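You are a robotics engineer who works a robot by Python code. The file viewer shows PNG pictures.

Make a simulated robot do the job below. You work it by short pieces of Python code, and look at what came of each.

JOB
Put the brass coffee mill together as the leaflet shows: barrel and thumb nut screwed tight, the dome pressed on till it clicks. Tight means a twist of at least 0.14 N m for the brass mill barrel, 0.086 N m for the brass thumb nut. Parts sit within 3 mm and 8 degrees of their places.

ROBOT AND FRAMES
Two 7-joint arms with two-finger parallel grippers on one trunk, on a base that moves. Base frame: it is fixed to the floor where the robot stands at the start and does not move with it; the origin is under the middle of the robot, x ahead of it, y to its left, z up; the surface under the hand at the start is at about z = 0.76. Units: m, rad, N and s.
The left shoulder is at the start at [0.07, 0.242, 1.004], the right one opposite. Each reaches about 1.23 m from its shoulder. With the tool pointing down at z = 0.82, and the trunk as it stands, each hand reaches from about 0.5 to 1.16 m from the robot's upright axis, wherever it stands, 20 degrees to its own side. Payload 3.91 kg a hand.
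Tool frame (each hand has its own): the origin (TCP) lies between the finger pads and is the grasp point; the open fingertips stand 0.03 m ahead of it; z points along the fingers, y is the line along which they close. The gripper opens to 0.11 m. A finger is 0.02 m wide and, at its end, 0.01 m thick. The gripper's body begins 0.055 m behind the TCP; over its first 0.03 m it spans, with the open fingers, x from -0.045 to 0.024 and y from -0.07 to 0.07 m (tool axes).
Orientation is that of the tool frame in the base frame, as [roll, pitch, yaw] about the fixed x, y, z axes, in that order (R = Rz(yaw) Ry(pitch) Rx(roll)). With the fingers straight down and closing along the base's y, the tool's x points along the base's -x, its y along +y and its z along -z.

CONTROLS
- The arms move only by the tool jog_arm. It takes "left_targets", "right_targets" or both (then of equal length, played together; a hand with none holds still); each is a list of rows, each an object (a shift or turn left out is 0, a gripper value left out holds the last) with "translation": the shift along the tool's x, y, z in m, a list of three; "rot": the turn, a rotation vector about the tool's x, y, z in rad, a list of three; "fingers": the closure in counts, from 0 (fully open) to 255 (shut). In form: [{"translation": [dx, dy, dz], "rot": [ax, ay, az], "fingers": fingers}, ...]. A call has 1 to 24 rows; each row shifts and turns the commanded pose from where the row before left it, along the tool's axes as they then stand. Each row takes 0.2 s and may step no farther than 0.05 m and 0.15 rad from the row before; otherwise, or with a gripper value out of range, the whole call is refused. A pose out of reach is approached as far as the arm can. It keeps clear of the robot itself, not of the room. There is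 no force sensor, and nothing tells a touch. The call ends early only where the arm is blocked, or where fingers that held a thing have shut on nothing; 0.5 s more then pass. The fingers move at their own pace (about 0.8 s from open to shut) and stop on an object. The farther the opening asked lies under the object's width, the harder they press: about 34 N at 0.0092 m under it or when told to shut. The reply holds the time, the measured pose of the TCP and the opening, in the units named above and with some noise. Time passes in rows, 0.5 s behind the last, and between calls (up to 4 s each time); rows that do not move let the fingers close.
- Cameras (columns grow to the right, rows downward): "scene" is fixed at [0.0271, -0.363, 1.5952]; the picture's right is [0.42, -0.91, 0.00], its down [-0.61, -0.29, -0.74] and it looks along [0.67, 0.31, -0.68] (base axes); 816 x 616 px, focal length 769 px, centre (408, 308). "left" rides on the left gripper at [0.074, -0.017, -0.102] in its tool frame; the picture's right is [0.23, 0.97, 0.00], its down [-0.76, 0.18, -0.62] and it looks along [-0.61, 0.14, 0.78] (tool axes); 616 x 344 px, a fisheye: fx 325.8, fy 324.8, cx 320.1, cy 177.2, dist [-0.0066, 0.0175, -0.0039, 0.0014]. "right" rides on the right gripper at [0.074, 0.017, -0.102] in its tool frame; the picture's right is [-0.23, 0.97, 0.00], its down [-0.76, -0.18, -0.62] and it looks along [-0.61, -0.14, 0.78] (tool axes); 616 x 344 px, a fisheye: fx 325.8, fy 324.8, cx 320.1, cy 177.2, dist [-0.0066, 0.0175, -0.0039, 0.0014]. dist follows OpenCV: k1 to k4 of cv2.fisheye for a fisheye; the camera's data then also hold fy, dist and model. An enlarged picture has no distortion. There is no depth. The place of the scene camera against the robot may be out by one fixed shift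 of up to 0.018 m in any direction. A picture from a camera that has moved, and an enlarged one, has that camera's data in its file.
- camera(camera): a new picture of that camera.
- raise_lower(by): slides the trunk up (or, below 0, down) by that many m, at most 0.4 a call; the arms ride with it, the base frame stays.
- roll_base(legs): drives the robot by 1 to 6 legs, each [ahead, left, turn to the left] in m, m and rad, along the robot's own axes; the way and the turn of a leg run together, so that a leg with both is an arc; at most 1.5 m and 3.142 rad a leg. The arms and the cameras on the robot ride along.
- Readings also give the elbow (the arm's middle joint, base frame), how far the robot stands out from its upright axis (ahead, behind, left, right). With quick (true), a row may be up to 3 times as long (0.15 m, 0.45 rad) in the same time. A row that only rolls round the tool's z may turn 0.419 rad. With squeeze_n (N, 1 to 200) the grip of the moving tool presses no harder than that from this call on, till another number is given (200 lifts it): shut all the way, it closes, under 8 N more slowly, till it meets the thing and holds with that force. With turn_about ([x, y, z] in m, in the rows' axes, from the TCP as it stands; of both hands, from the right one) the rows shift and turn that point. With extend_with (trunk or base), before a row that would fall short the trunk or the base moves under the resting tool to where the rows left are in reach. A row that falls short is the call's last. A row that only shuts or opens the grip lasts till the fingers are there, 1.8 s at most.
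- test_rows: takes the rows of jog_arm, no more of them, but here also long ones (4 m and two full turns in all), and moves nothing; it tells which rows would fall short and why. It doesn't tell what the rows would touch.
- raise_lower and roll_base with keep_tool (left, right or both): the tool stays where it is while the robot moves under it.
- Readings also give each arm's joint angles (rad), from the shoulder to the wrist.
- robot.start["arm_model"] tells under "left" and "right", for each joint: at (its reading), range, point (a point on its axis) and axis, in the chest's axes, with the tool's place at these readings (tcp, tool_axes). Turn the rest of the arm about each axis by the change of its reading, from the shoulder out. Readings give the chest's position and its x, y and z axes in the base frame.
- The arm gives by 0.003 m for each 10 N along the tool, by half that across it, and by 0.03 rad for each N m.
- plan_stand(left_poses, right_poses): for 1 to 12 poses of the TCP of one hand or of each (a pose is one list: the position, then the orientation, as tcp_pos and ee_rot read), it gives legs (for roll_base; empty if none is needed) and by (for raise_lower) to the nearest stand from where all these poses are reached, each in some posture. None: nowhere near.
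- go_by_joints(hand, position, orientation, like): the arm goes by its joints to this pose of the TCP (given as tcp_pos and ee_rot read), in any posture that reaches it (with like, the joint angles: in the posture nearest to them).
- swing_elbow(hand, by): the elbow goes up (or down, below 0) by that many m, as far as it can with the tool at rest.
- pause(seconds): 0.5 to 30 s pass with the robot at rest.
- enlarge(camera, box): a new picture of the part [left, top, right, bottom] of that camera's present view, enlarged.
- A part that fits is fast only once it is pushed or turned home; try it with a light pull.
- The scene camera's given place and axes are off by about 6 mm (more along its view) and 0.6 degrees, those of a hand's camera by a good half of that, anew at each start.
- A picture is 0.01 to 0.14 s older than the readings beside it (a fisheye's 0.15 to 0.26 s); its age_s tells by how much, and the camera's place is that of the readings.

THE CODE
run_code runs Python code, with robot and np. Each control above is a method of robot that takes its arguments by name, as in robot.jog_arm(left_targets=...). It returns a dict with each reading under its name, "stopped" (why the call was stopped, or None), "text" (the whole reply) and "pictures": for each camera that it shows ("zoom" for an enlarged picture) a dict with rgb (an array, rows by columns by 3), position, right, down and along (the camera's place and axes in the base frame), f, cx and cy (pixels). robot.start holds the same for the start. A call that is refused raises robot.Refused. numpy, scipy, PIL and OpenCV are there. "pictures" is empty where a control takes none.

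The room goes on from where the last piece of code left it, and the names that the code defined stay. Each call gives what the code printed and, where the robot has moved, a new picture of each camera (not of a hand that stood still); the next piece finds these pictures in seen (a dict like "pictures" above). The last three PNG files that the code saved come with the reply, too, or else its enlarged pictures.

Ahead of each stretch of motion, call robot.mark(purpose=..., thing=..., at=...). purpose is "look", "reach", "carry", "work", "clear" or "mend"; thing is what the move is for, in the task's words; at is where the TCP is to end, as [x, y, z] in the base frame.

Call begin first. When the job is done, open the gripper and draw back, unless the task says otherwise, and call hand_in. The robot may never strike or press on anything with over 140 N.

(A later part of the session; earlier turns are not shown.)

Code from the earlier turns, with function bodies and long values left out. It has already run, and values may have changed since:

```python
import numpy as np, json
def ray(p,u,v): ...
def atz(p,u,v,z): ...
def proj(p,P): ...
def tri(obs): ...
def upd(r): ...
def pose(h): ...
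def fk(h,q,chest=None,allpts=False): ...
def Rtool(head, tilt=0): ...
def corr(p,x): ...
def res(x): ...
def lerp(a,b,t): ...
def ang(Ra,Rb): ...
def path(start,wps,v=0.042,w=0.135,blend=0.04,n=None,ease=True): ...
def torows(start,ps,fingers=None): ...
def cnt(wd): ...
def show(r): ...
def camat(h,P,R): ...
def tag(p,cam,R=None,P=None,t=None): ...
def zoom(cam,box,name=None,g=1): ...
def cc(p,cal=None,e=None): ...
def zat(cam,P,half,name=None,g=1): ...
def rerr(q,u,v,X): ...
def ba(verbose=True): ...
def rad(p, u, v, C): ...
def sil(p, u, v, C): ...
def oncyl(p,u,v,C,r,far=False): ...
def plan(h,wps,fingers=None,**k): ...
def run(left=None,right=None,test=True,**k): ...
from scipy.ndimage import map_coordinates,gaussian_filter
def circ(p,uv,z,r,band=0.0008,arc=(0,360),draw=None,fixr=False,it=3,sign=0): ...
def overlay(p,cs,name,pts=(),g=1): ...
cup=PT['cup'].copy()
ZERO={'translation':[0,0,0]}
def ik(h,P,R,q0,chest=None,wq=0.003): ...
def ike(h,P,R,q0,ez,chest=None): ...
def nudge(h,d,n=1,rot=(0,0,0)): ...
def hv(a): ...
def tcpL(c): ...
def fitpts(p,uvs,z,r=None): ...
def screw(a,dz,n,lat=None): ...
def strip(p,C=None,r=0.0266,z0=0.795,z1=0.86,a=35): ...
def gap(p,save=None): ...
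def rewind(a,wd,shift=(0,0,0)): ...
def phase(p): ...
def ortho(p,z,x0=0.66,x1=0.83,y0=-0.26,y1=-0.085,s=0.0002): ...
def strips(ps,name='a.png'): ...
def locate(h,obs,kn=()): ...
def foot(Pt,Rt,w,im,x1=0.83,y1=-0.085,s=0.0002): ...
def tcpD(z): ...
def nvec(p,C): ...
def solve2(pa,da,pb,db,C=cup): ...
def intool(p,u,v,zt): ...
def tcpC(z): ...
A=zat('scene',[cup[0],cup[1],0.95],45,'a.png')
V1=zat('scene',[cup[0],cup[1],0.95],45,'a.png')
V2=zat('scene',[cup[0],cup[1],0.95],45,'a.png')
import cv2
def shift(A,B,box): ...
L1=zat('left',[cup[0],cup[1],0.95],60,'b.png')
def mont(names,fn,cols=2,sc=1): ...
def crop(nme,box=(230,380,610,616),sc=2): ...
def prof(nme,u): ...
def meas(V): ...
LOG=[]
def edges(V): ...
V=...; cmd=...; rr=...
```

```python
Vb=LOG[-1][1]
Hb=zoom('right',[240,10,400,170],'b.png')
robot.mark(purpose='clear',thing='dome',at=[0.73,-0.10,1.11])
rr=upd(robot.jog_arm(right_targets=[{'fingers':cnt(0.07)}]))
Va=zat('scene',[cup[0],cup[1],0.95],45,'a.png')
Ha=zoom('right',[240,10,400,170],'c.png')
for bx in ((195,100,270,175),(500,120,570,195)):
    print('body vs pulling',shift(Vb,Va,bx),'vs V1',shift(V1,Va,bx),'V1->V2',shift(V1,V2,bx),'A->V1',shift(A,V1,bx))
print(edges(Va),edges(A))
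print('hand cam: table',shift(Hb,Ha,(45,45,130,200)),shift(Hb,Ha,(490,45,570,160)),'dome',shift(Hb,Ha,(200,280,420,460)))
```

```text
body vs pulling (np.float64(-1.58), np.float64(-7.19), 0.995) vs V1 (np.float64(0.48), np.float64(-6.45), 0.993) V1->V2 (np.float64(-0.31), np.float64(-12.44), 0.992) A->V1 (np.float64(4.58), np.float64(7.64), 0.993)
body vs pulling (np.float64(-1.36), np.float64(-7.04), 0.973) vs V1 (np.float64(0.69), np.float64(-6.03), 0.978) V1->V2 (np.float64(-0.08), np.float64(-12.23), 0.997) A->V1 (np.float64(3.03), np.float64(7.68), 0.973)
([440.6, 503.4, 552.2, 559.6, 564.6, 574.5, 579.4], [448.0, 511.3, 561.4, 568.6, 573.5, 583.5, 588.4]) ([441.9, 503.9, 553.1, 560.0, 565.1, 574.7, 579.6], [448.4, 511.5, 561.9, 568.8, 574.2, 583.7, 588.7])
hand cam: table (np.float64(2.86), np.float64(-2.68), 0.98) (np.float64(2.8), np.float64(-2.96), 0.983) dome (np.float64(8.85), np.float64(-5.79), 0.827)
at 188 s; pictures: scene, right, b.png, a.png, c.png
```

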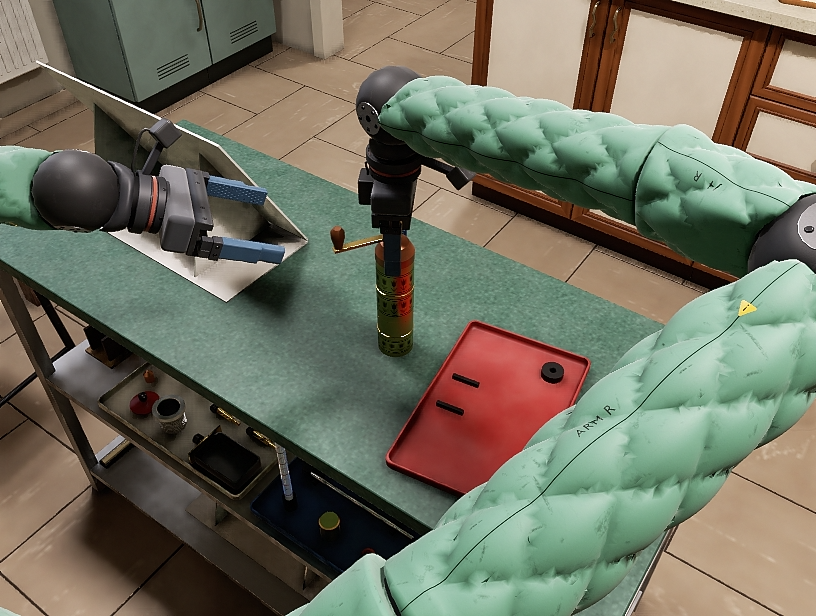

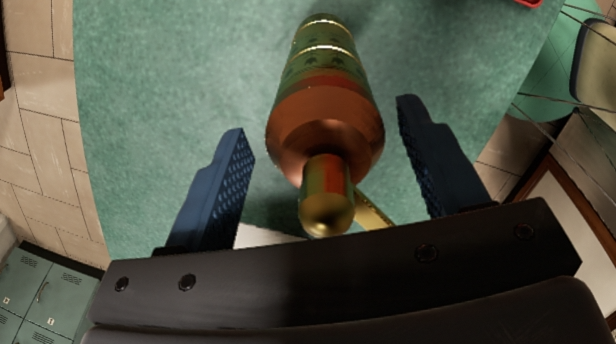

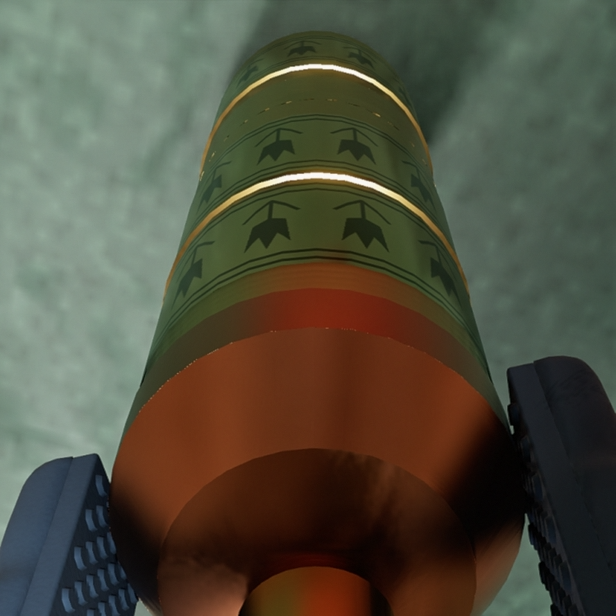

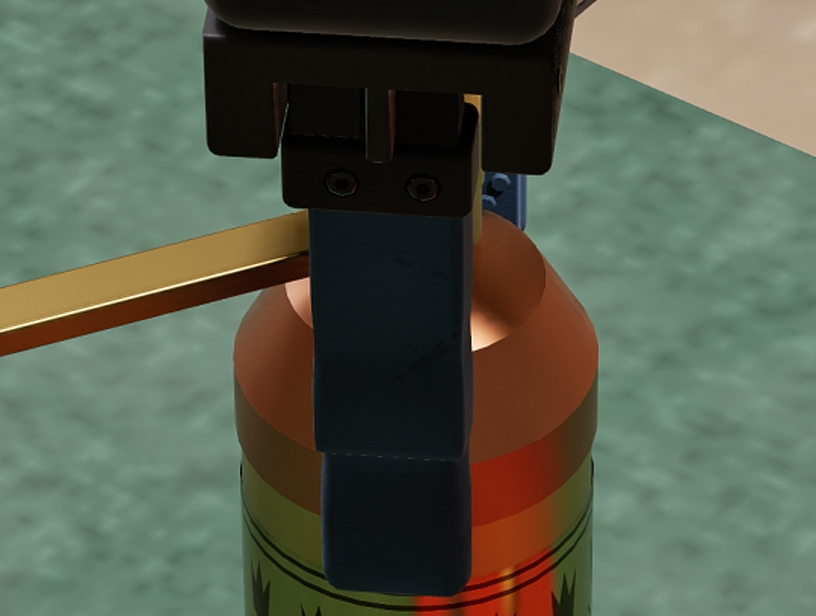

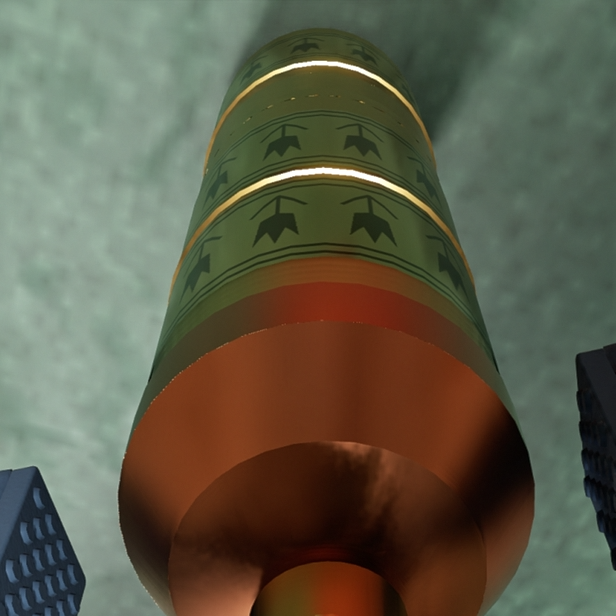

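```python
L2=zat('left',[cup[0],cup[1],0.95],60,'a.png')
print(L1['cx'],L1['cy'],L2['cx'],L2['cy'],L1['f'],L2['f'])
fl=shift(L1,L2,(125,45,235,170));fr=shift(L1,L2,(480,45,570,220));kn=shift(L1,L2,(170,370,320,560));kb=shift(L1,L2,(340,235,440,300))
print('fingers',fl,fr,'barrel',kn,'knob',kb)
s1=shift(V2,Va,(195,90,270,165));s2=shift(V2,Va,(500,110,570,185));print('scene',s1,s2)
# scale change of the dome seen from the right hand
def ellpts(H,c0,r0):
    g=H['rgb'].astype(float);g=np.stack([gaussian_filter(g[...,i],1.0) for i in range(3)],-1);out=[]
    for a_ in list(range(-25,26,2))+list(range(155,200,2)):
        t_=np.arange(r0-14,r0+14,0.1);x_=c0[0]+t_*np.cos(np.radians(a_));y_=c0[1]+t_*np.sin(np.radians(a_))
        pr=np.stack([map_coordinates(g[...,i],[y_,x_],order=3) for i in range(3)],-1)
        d_=np.linalg.norm(np.gradient(pr,axis=0),axis=1);out.append((a_,t_[d_.argmax()]))
    return np.array(out)
ga=cv2.cvtColor(Hb['rgb'],cv2.COLOR_RGB2GRAY).astype(np.float32);gb=cv2.cvtColor(Ha['rgb'],cv2.COLOR_RGB2GRAY).astype(np.float32)
pts=cv2.goodFeaturesToTrack(ga.astype(np.uint8),80,0.01,6,mask=cv2.fillPoly(np.zeros(ga.shape,np.uint8),[np.array([[175,290],[245,60],[300,35],[375,60],[455,280],[320,255]])],255))
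p2,st_,_=cv2.calcOpticalFlowPyrLK(ga.astype(np.uint8),np.clip(gb*ga[100:250,240:400].mean()/gb[95:245,245:405].mean(),0,255).astype(np.uint8),pts,None,winSize=(21,21))
for a_,b_ in sorted(zip(pts[:,0].tolist(),p2[:,0].tolist()),key=lambda x:x[0][1])[::3]: print(a_,np.round(np.array(b_)-a_,2))
```

```text
372.8 864.9 377.6 864.6 1396.9 1395.5
fingers (np.float64(-37.53), np.float64(-20.61), 0.945) (np.int64(40), np.float64(20.26), 0.874) barrel (np.float64(4.21), np.float64(0.02), 0.984) knob (np.float64(6.01), np.float64(-2.48), 0.961)
scene (np.float64(0.84), np.float64(6.16), 0.997) (np.float64(0.66), np.float64(6.21), 0.973)
[322.0, 64.0] [ 5.46 -3.22]
[338.0, 66.0] [ 4.46 -3.21]
[304.0, 69.0] [ 3.28 -3.25]
[372.0, 83.0] [ 3.63 -3.42]
[265.0, 109.0] [ 2.65 -2.6 ]
[281.0, 131.0] [ 5.5  -4.07]
[227.0, 136.0] [ 2.88 -1.96]
[290.0, 140.0] [ 5.8  -4.09]
[294.0, 153.0] [ 5.84 -4.42]
[364.0, 155.0] [ 5.75 -4.45]
[309.0, 172.0] [ 5.2  -4.56]
[302.0, 173.0] [ 4.76 -4.47]
[338.0, 174.0] [ 8.13 -4.49]
[311.0, 178.0] [ 5.34 -4.59]
[331.0, 179.0] [ 9.04 -4.48]
[343.0, 180.0] [ 7.17 -4.58]
[363.0, 185.0] [ 5.27 -5.12]
[359.0, 203.0] [ 7.23 -4.84]
[365.0, 205.0] [ 7.32 -4.79]
[360.0, 216.0] [ 7.32 -5.14]
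[347.0, 219.0] [ 7.8  -5.18]
[277.0, 233.0] [ 8.06 -5.34]
[289.0, 238.0] [ 8.09 -5.4 ]
[214.0, 241.0] [ 7.07 -4.83]
[388.0, 251.0] [ 7.72 -5.86]
[201.0, 259.0] [ 7.49 -5.14]
[200.0, 277.0] [ 7.91 -5.08]
at 188 s; pictures: a.png
```

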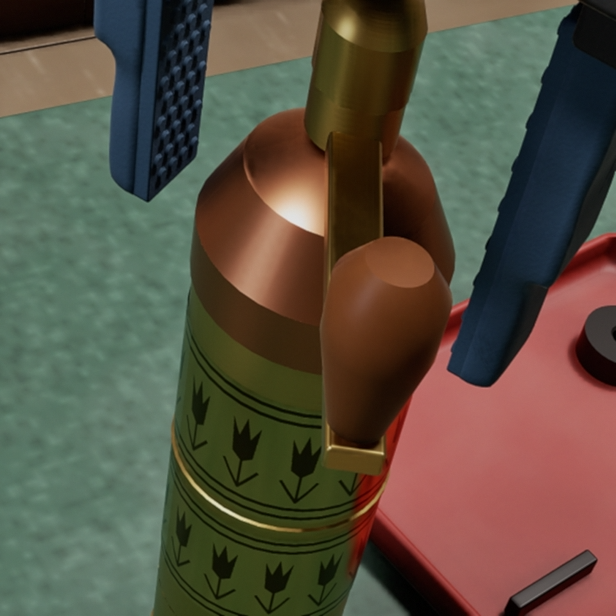

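```python
robot.mark(purpose='work',thing='dome',at=[0.731,-0.016,0.965])
rr=upd(robot.jog_arm(right_targets=[{'translation':[0,0.0009,0]},{'fingers':255},ZERO]))
V1old=V1;V1=zat('scene',[cup[0],cup[1],0.95],45,'b.png');W1=zat('scene',[cup[0],cup[1],0.785],45,'c.png')
print('body vs open',shift(Va,V1,(195,90,270,165)),edges(V1))
cmd=0;LOG2=[]
for stp in (1.0,0.6):
    rr=upd(robot.jog_arm(right_targets=nudge('right',[0,0,stp/1000])+[ZERO]));cmd+=stp
    V=zat('scene',[cup[0],cup[1],0.95],45,'a.png');W=zat('scene',[cup[0],cup[1],0.785],45,'c.png');LOG2.append((cmd,V));m_=meas(V)
    print(round(cmd,1),rr['stopped'],m_,edges(V),'foot',shift(W1,W,(270,380,560,500)))
    if m_['gap']>0.3: break
```

```text
body vs open (np.float64(2.81), np.float64(1.01), 0.998) ([440.8, 502.3, 552.0, 559.4, 564.2, 573.7, 578.8], [446.0, 509.5, 559.8, 566.7, 571.7, 581.4, 586.7])
1.0 None {'hand': np.float64(0.03), 'dome': np.float64(0.02), 'barrel': np.float64(0.02), 'gap': np.float64(0.0), 'lat': np.float64(0.0)} ([439.7, 502.3, 551.7, 559.2, 564.0, 573.5, 578.6], [445.5, 509.2, 559.6, 566.4, 571.7, 581.1, 586.6]) foot (np.float64(-0.02), np.float64(-0.03), 0.997)
1.6 None {'hand': np.float64(0.11), 'dome': np.float64(0.07), 'barrel': np.float64(0.0), 'gap': np.float64(0.07), 'lat': np.float64(0.03)} ([439.4, 502.2, 551.6, 558.6, 563.6, 573.3, 578.3], [445.5, 508.7, 559.8, 566.2, 571.6, 581.0, 586.5]) foot (np.float64(-0.01), np.float64(-0.1), 0.995)
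at 190 s; pictures: scene, right, b.png, a.png, c.png
```

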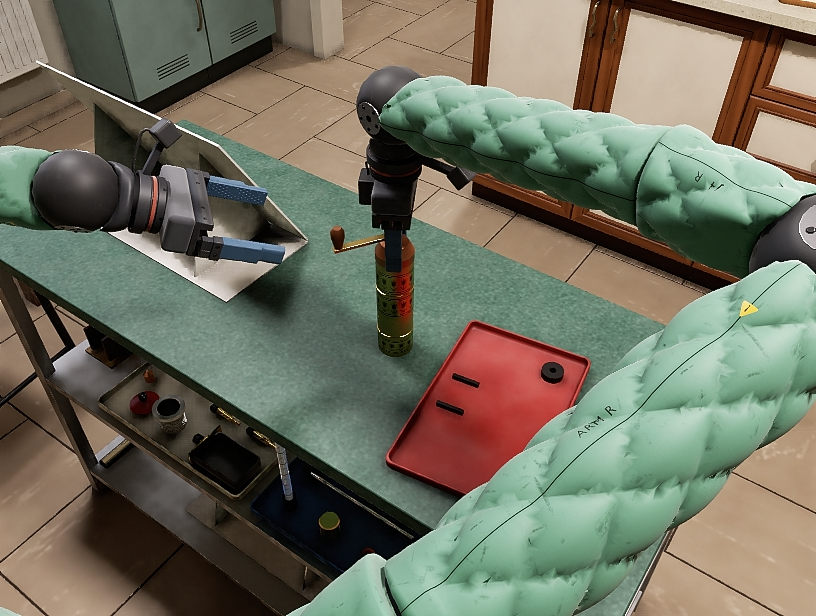

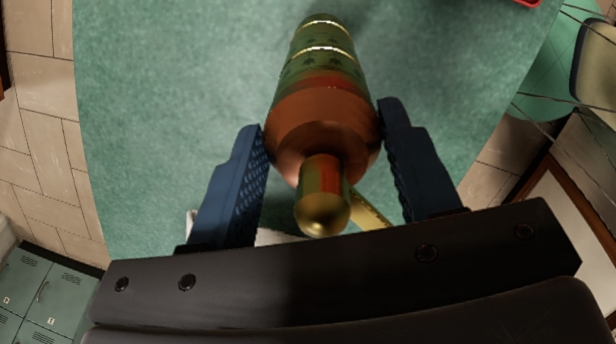

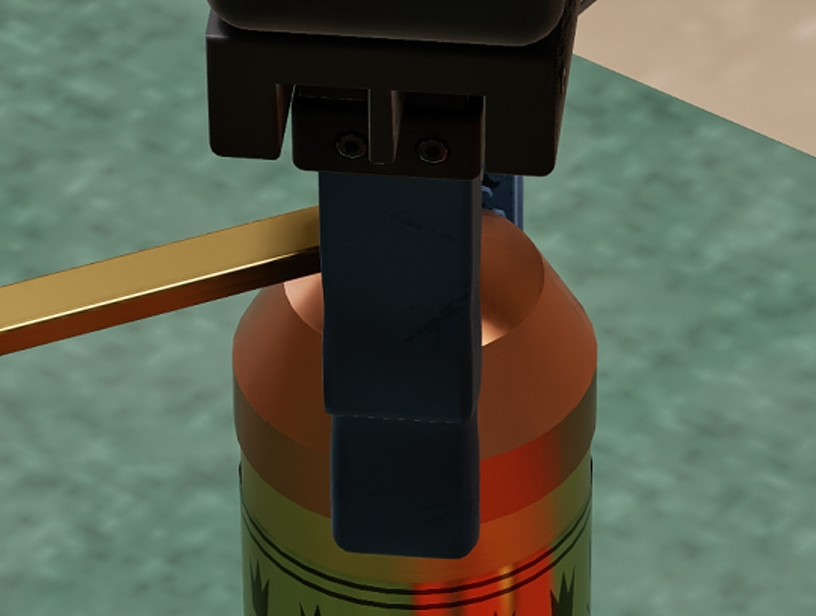

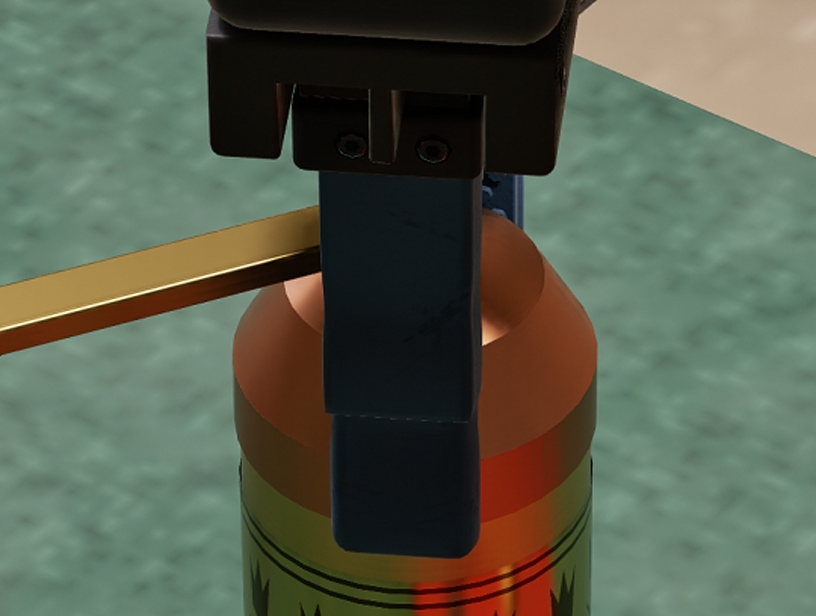

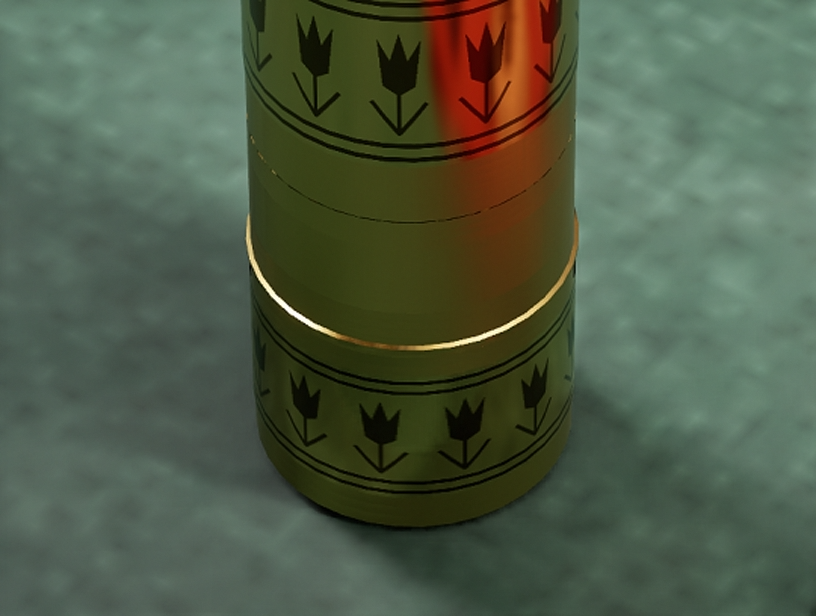

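```python
rr=upd(robot.jog_arm(right_targets=nudge('right',[0,0,-0.0055],3)+[ZERO]))
V=zat('scene',[cup[0],cup[1],0.95],45,'a.png');print(meas(V),edges(V))
robot.mark(purpose='clear',thing='dome',at=[0.72,-0.12,1.12])
p,R=pose('right')
rows=nudge('right',[0,0,0.003])+[{'fingers':cnt(0.075)}]
for d_ in ([0,0,0.012],[0,0,0.025],[0,0,0.032],[0,-0.004,0.034],[-0.002,-0.018,0.028],[-0.004,-0.032,0.016],[-0.004,-0.032,0.007],[-0.002,-0.018,0.002]):
    rows+=nudge('right',d_)
rows[6]['fingers']=0
r=run(right=rows)
E1=zat('scene',[cup[0],cup[1],0.95],45,'a.png');print(edges(E1),edges(A))
E2=zat('scene',[cup[0]-0.01,cup[1]+0.02,0.88],120,'b.png')
E3=zat('left',[cup[0],cup[1],0.95],60,'c.png')
```

```text
{'hand': np.float64(-0.16), 'dome': np.float64(-0.1), 'barrel': np.float64(0.01), 'gap': np.float64(-0.11), 'lat': np.float64(-0.09)} ([440.6, 503.6, 552.1, 559.6, 564.6, 574.5, 579.3], [446.0, 509.5, 559.7, 566.7, 571.7, 581.4, 586.7])
stopped: None t 193.3
left [0.6026, 0.1134, 1.034] [3.139, -1.153, -0.819] 0.1098 q [1.805, 0.756, -1.571, 2.272, -2.086, 0.595, 0.829] elb [0.2823, 0.7032, 1.1035]
right [0.7207, -0.1217, 1.119] [-3.14, -0.003, -1.22] 0.1096 q [-0.717, 2.192, 1.082, 1.869, 2.072, -1.66, -0.831] elb [0.4538, -0.5482, 1.2527]
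chest [-0.013, 0.0094, 1.0048]
right joints allow a turn about the tool's z of: [4.189, -2.269]
([440.4, 503.3, 552.4, 559.6, 564.4, 574.3, 579.2], [447.6, 510.7, 560.9, 568.1, 573.2, 582.7, 588.1]) ([441.9, 503.9, 553.1, 560.0, 565.1, 574.7, 579.6], [448.4, 511.5, 561.9, 568.8, 574.2, 583.7, 588.7])
at 193 s; pictures: scene, right, a.png, b.png, c.png
```

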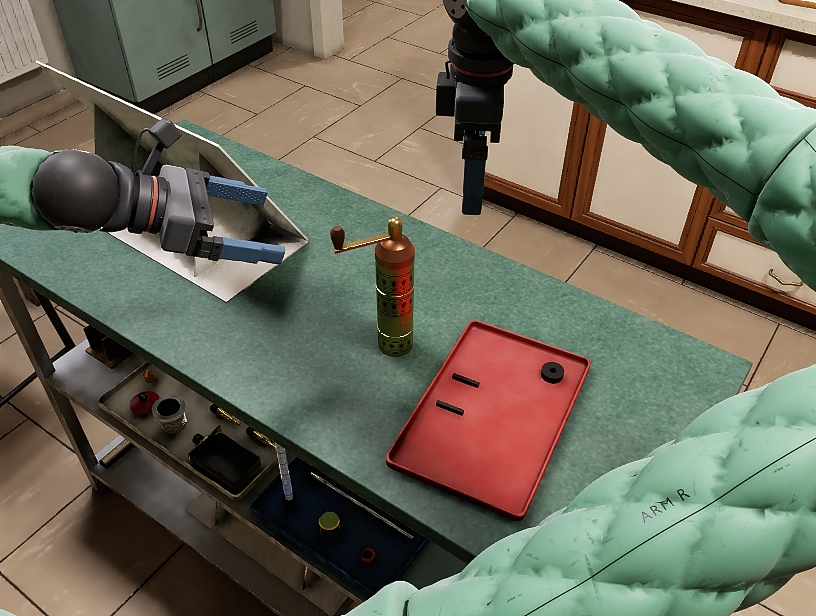

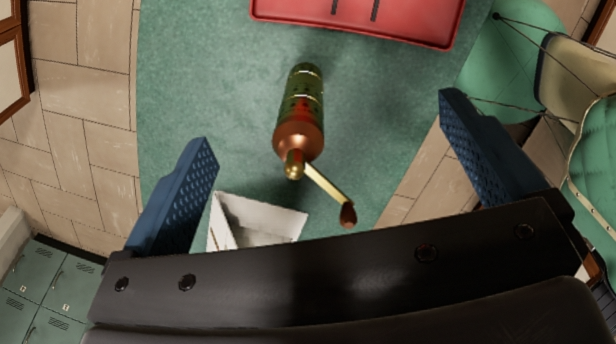

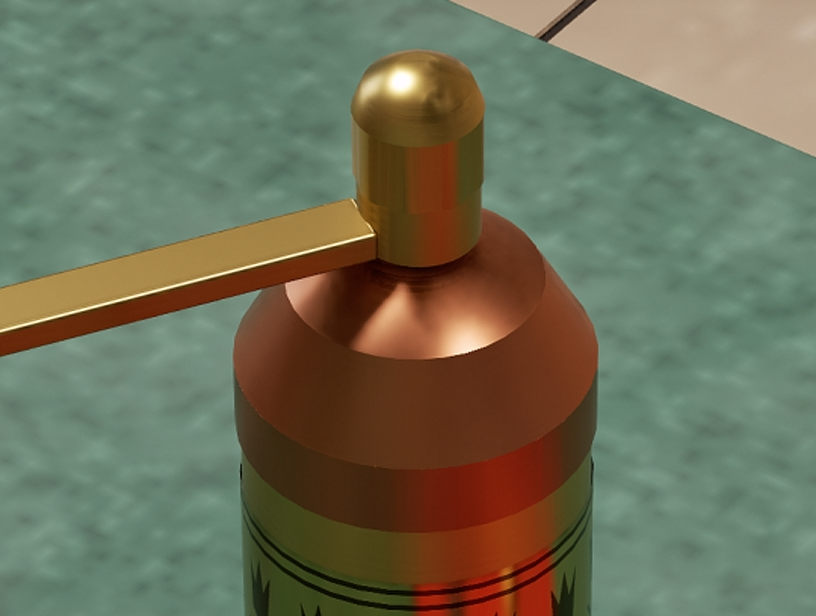

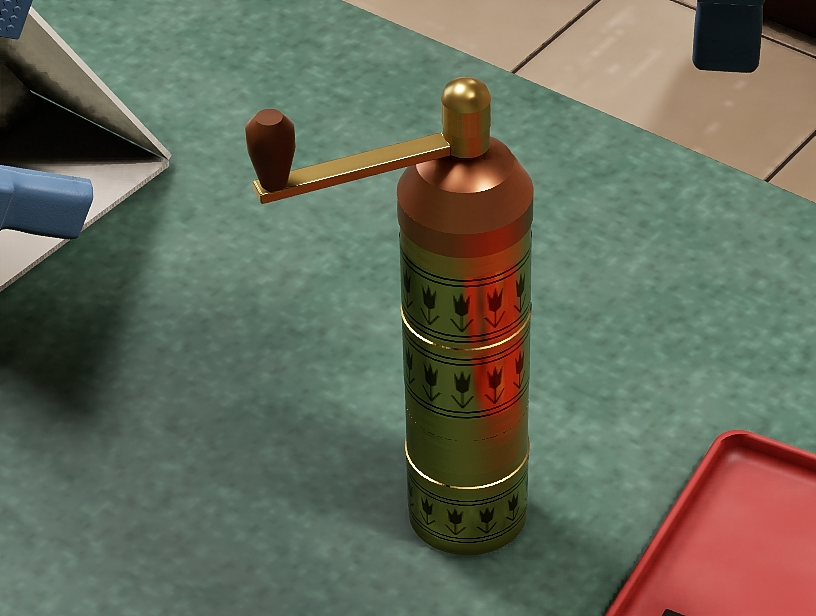

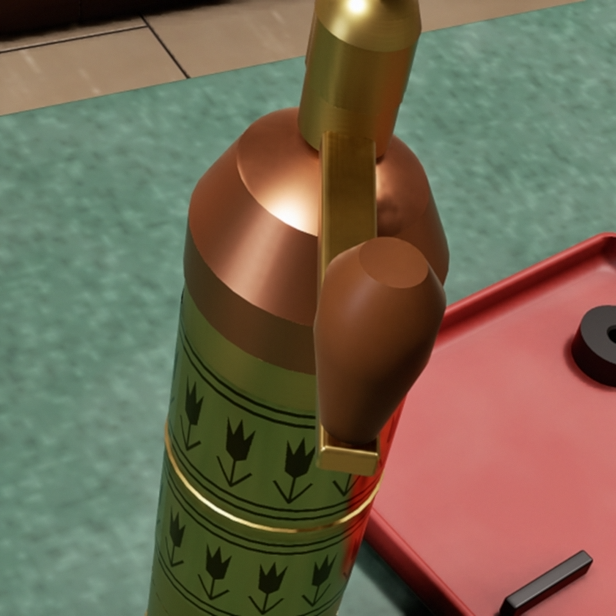

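Request:
hand_in()

```text
Handed in.
```

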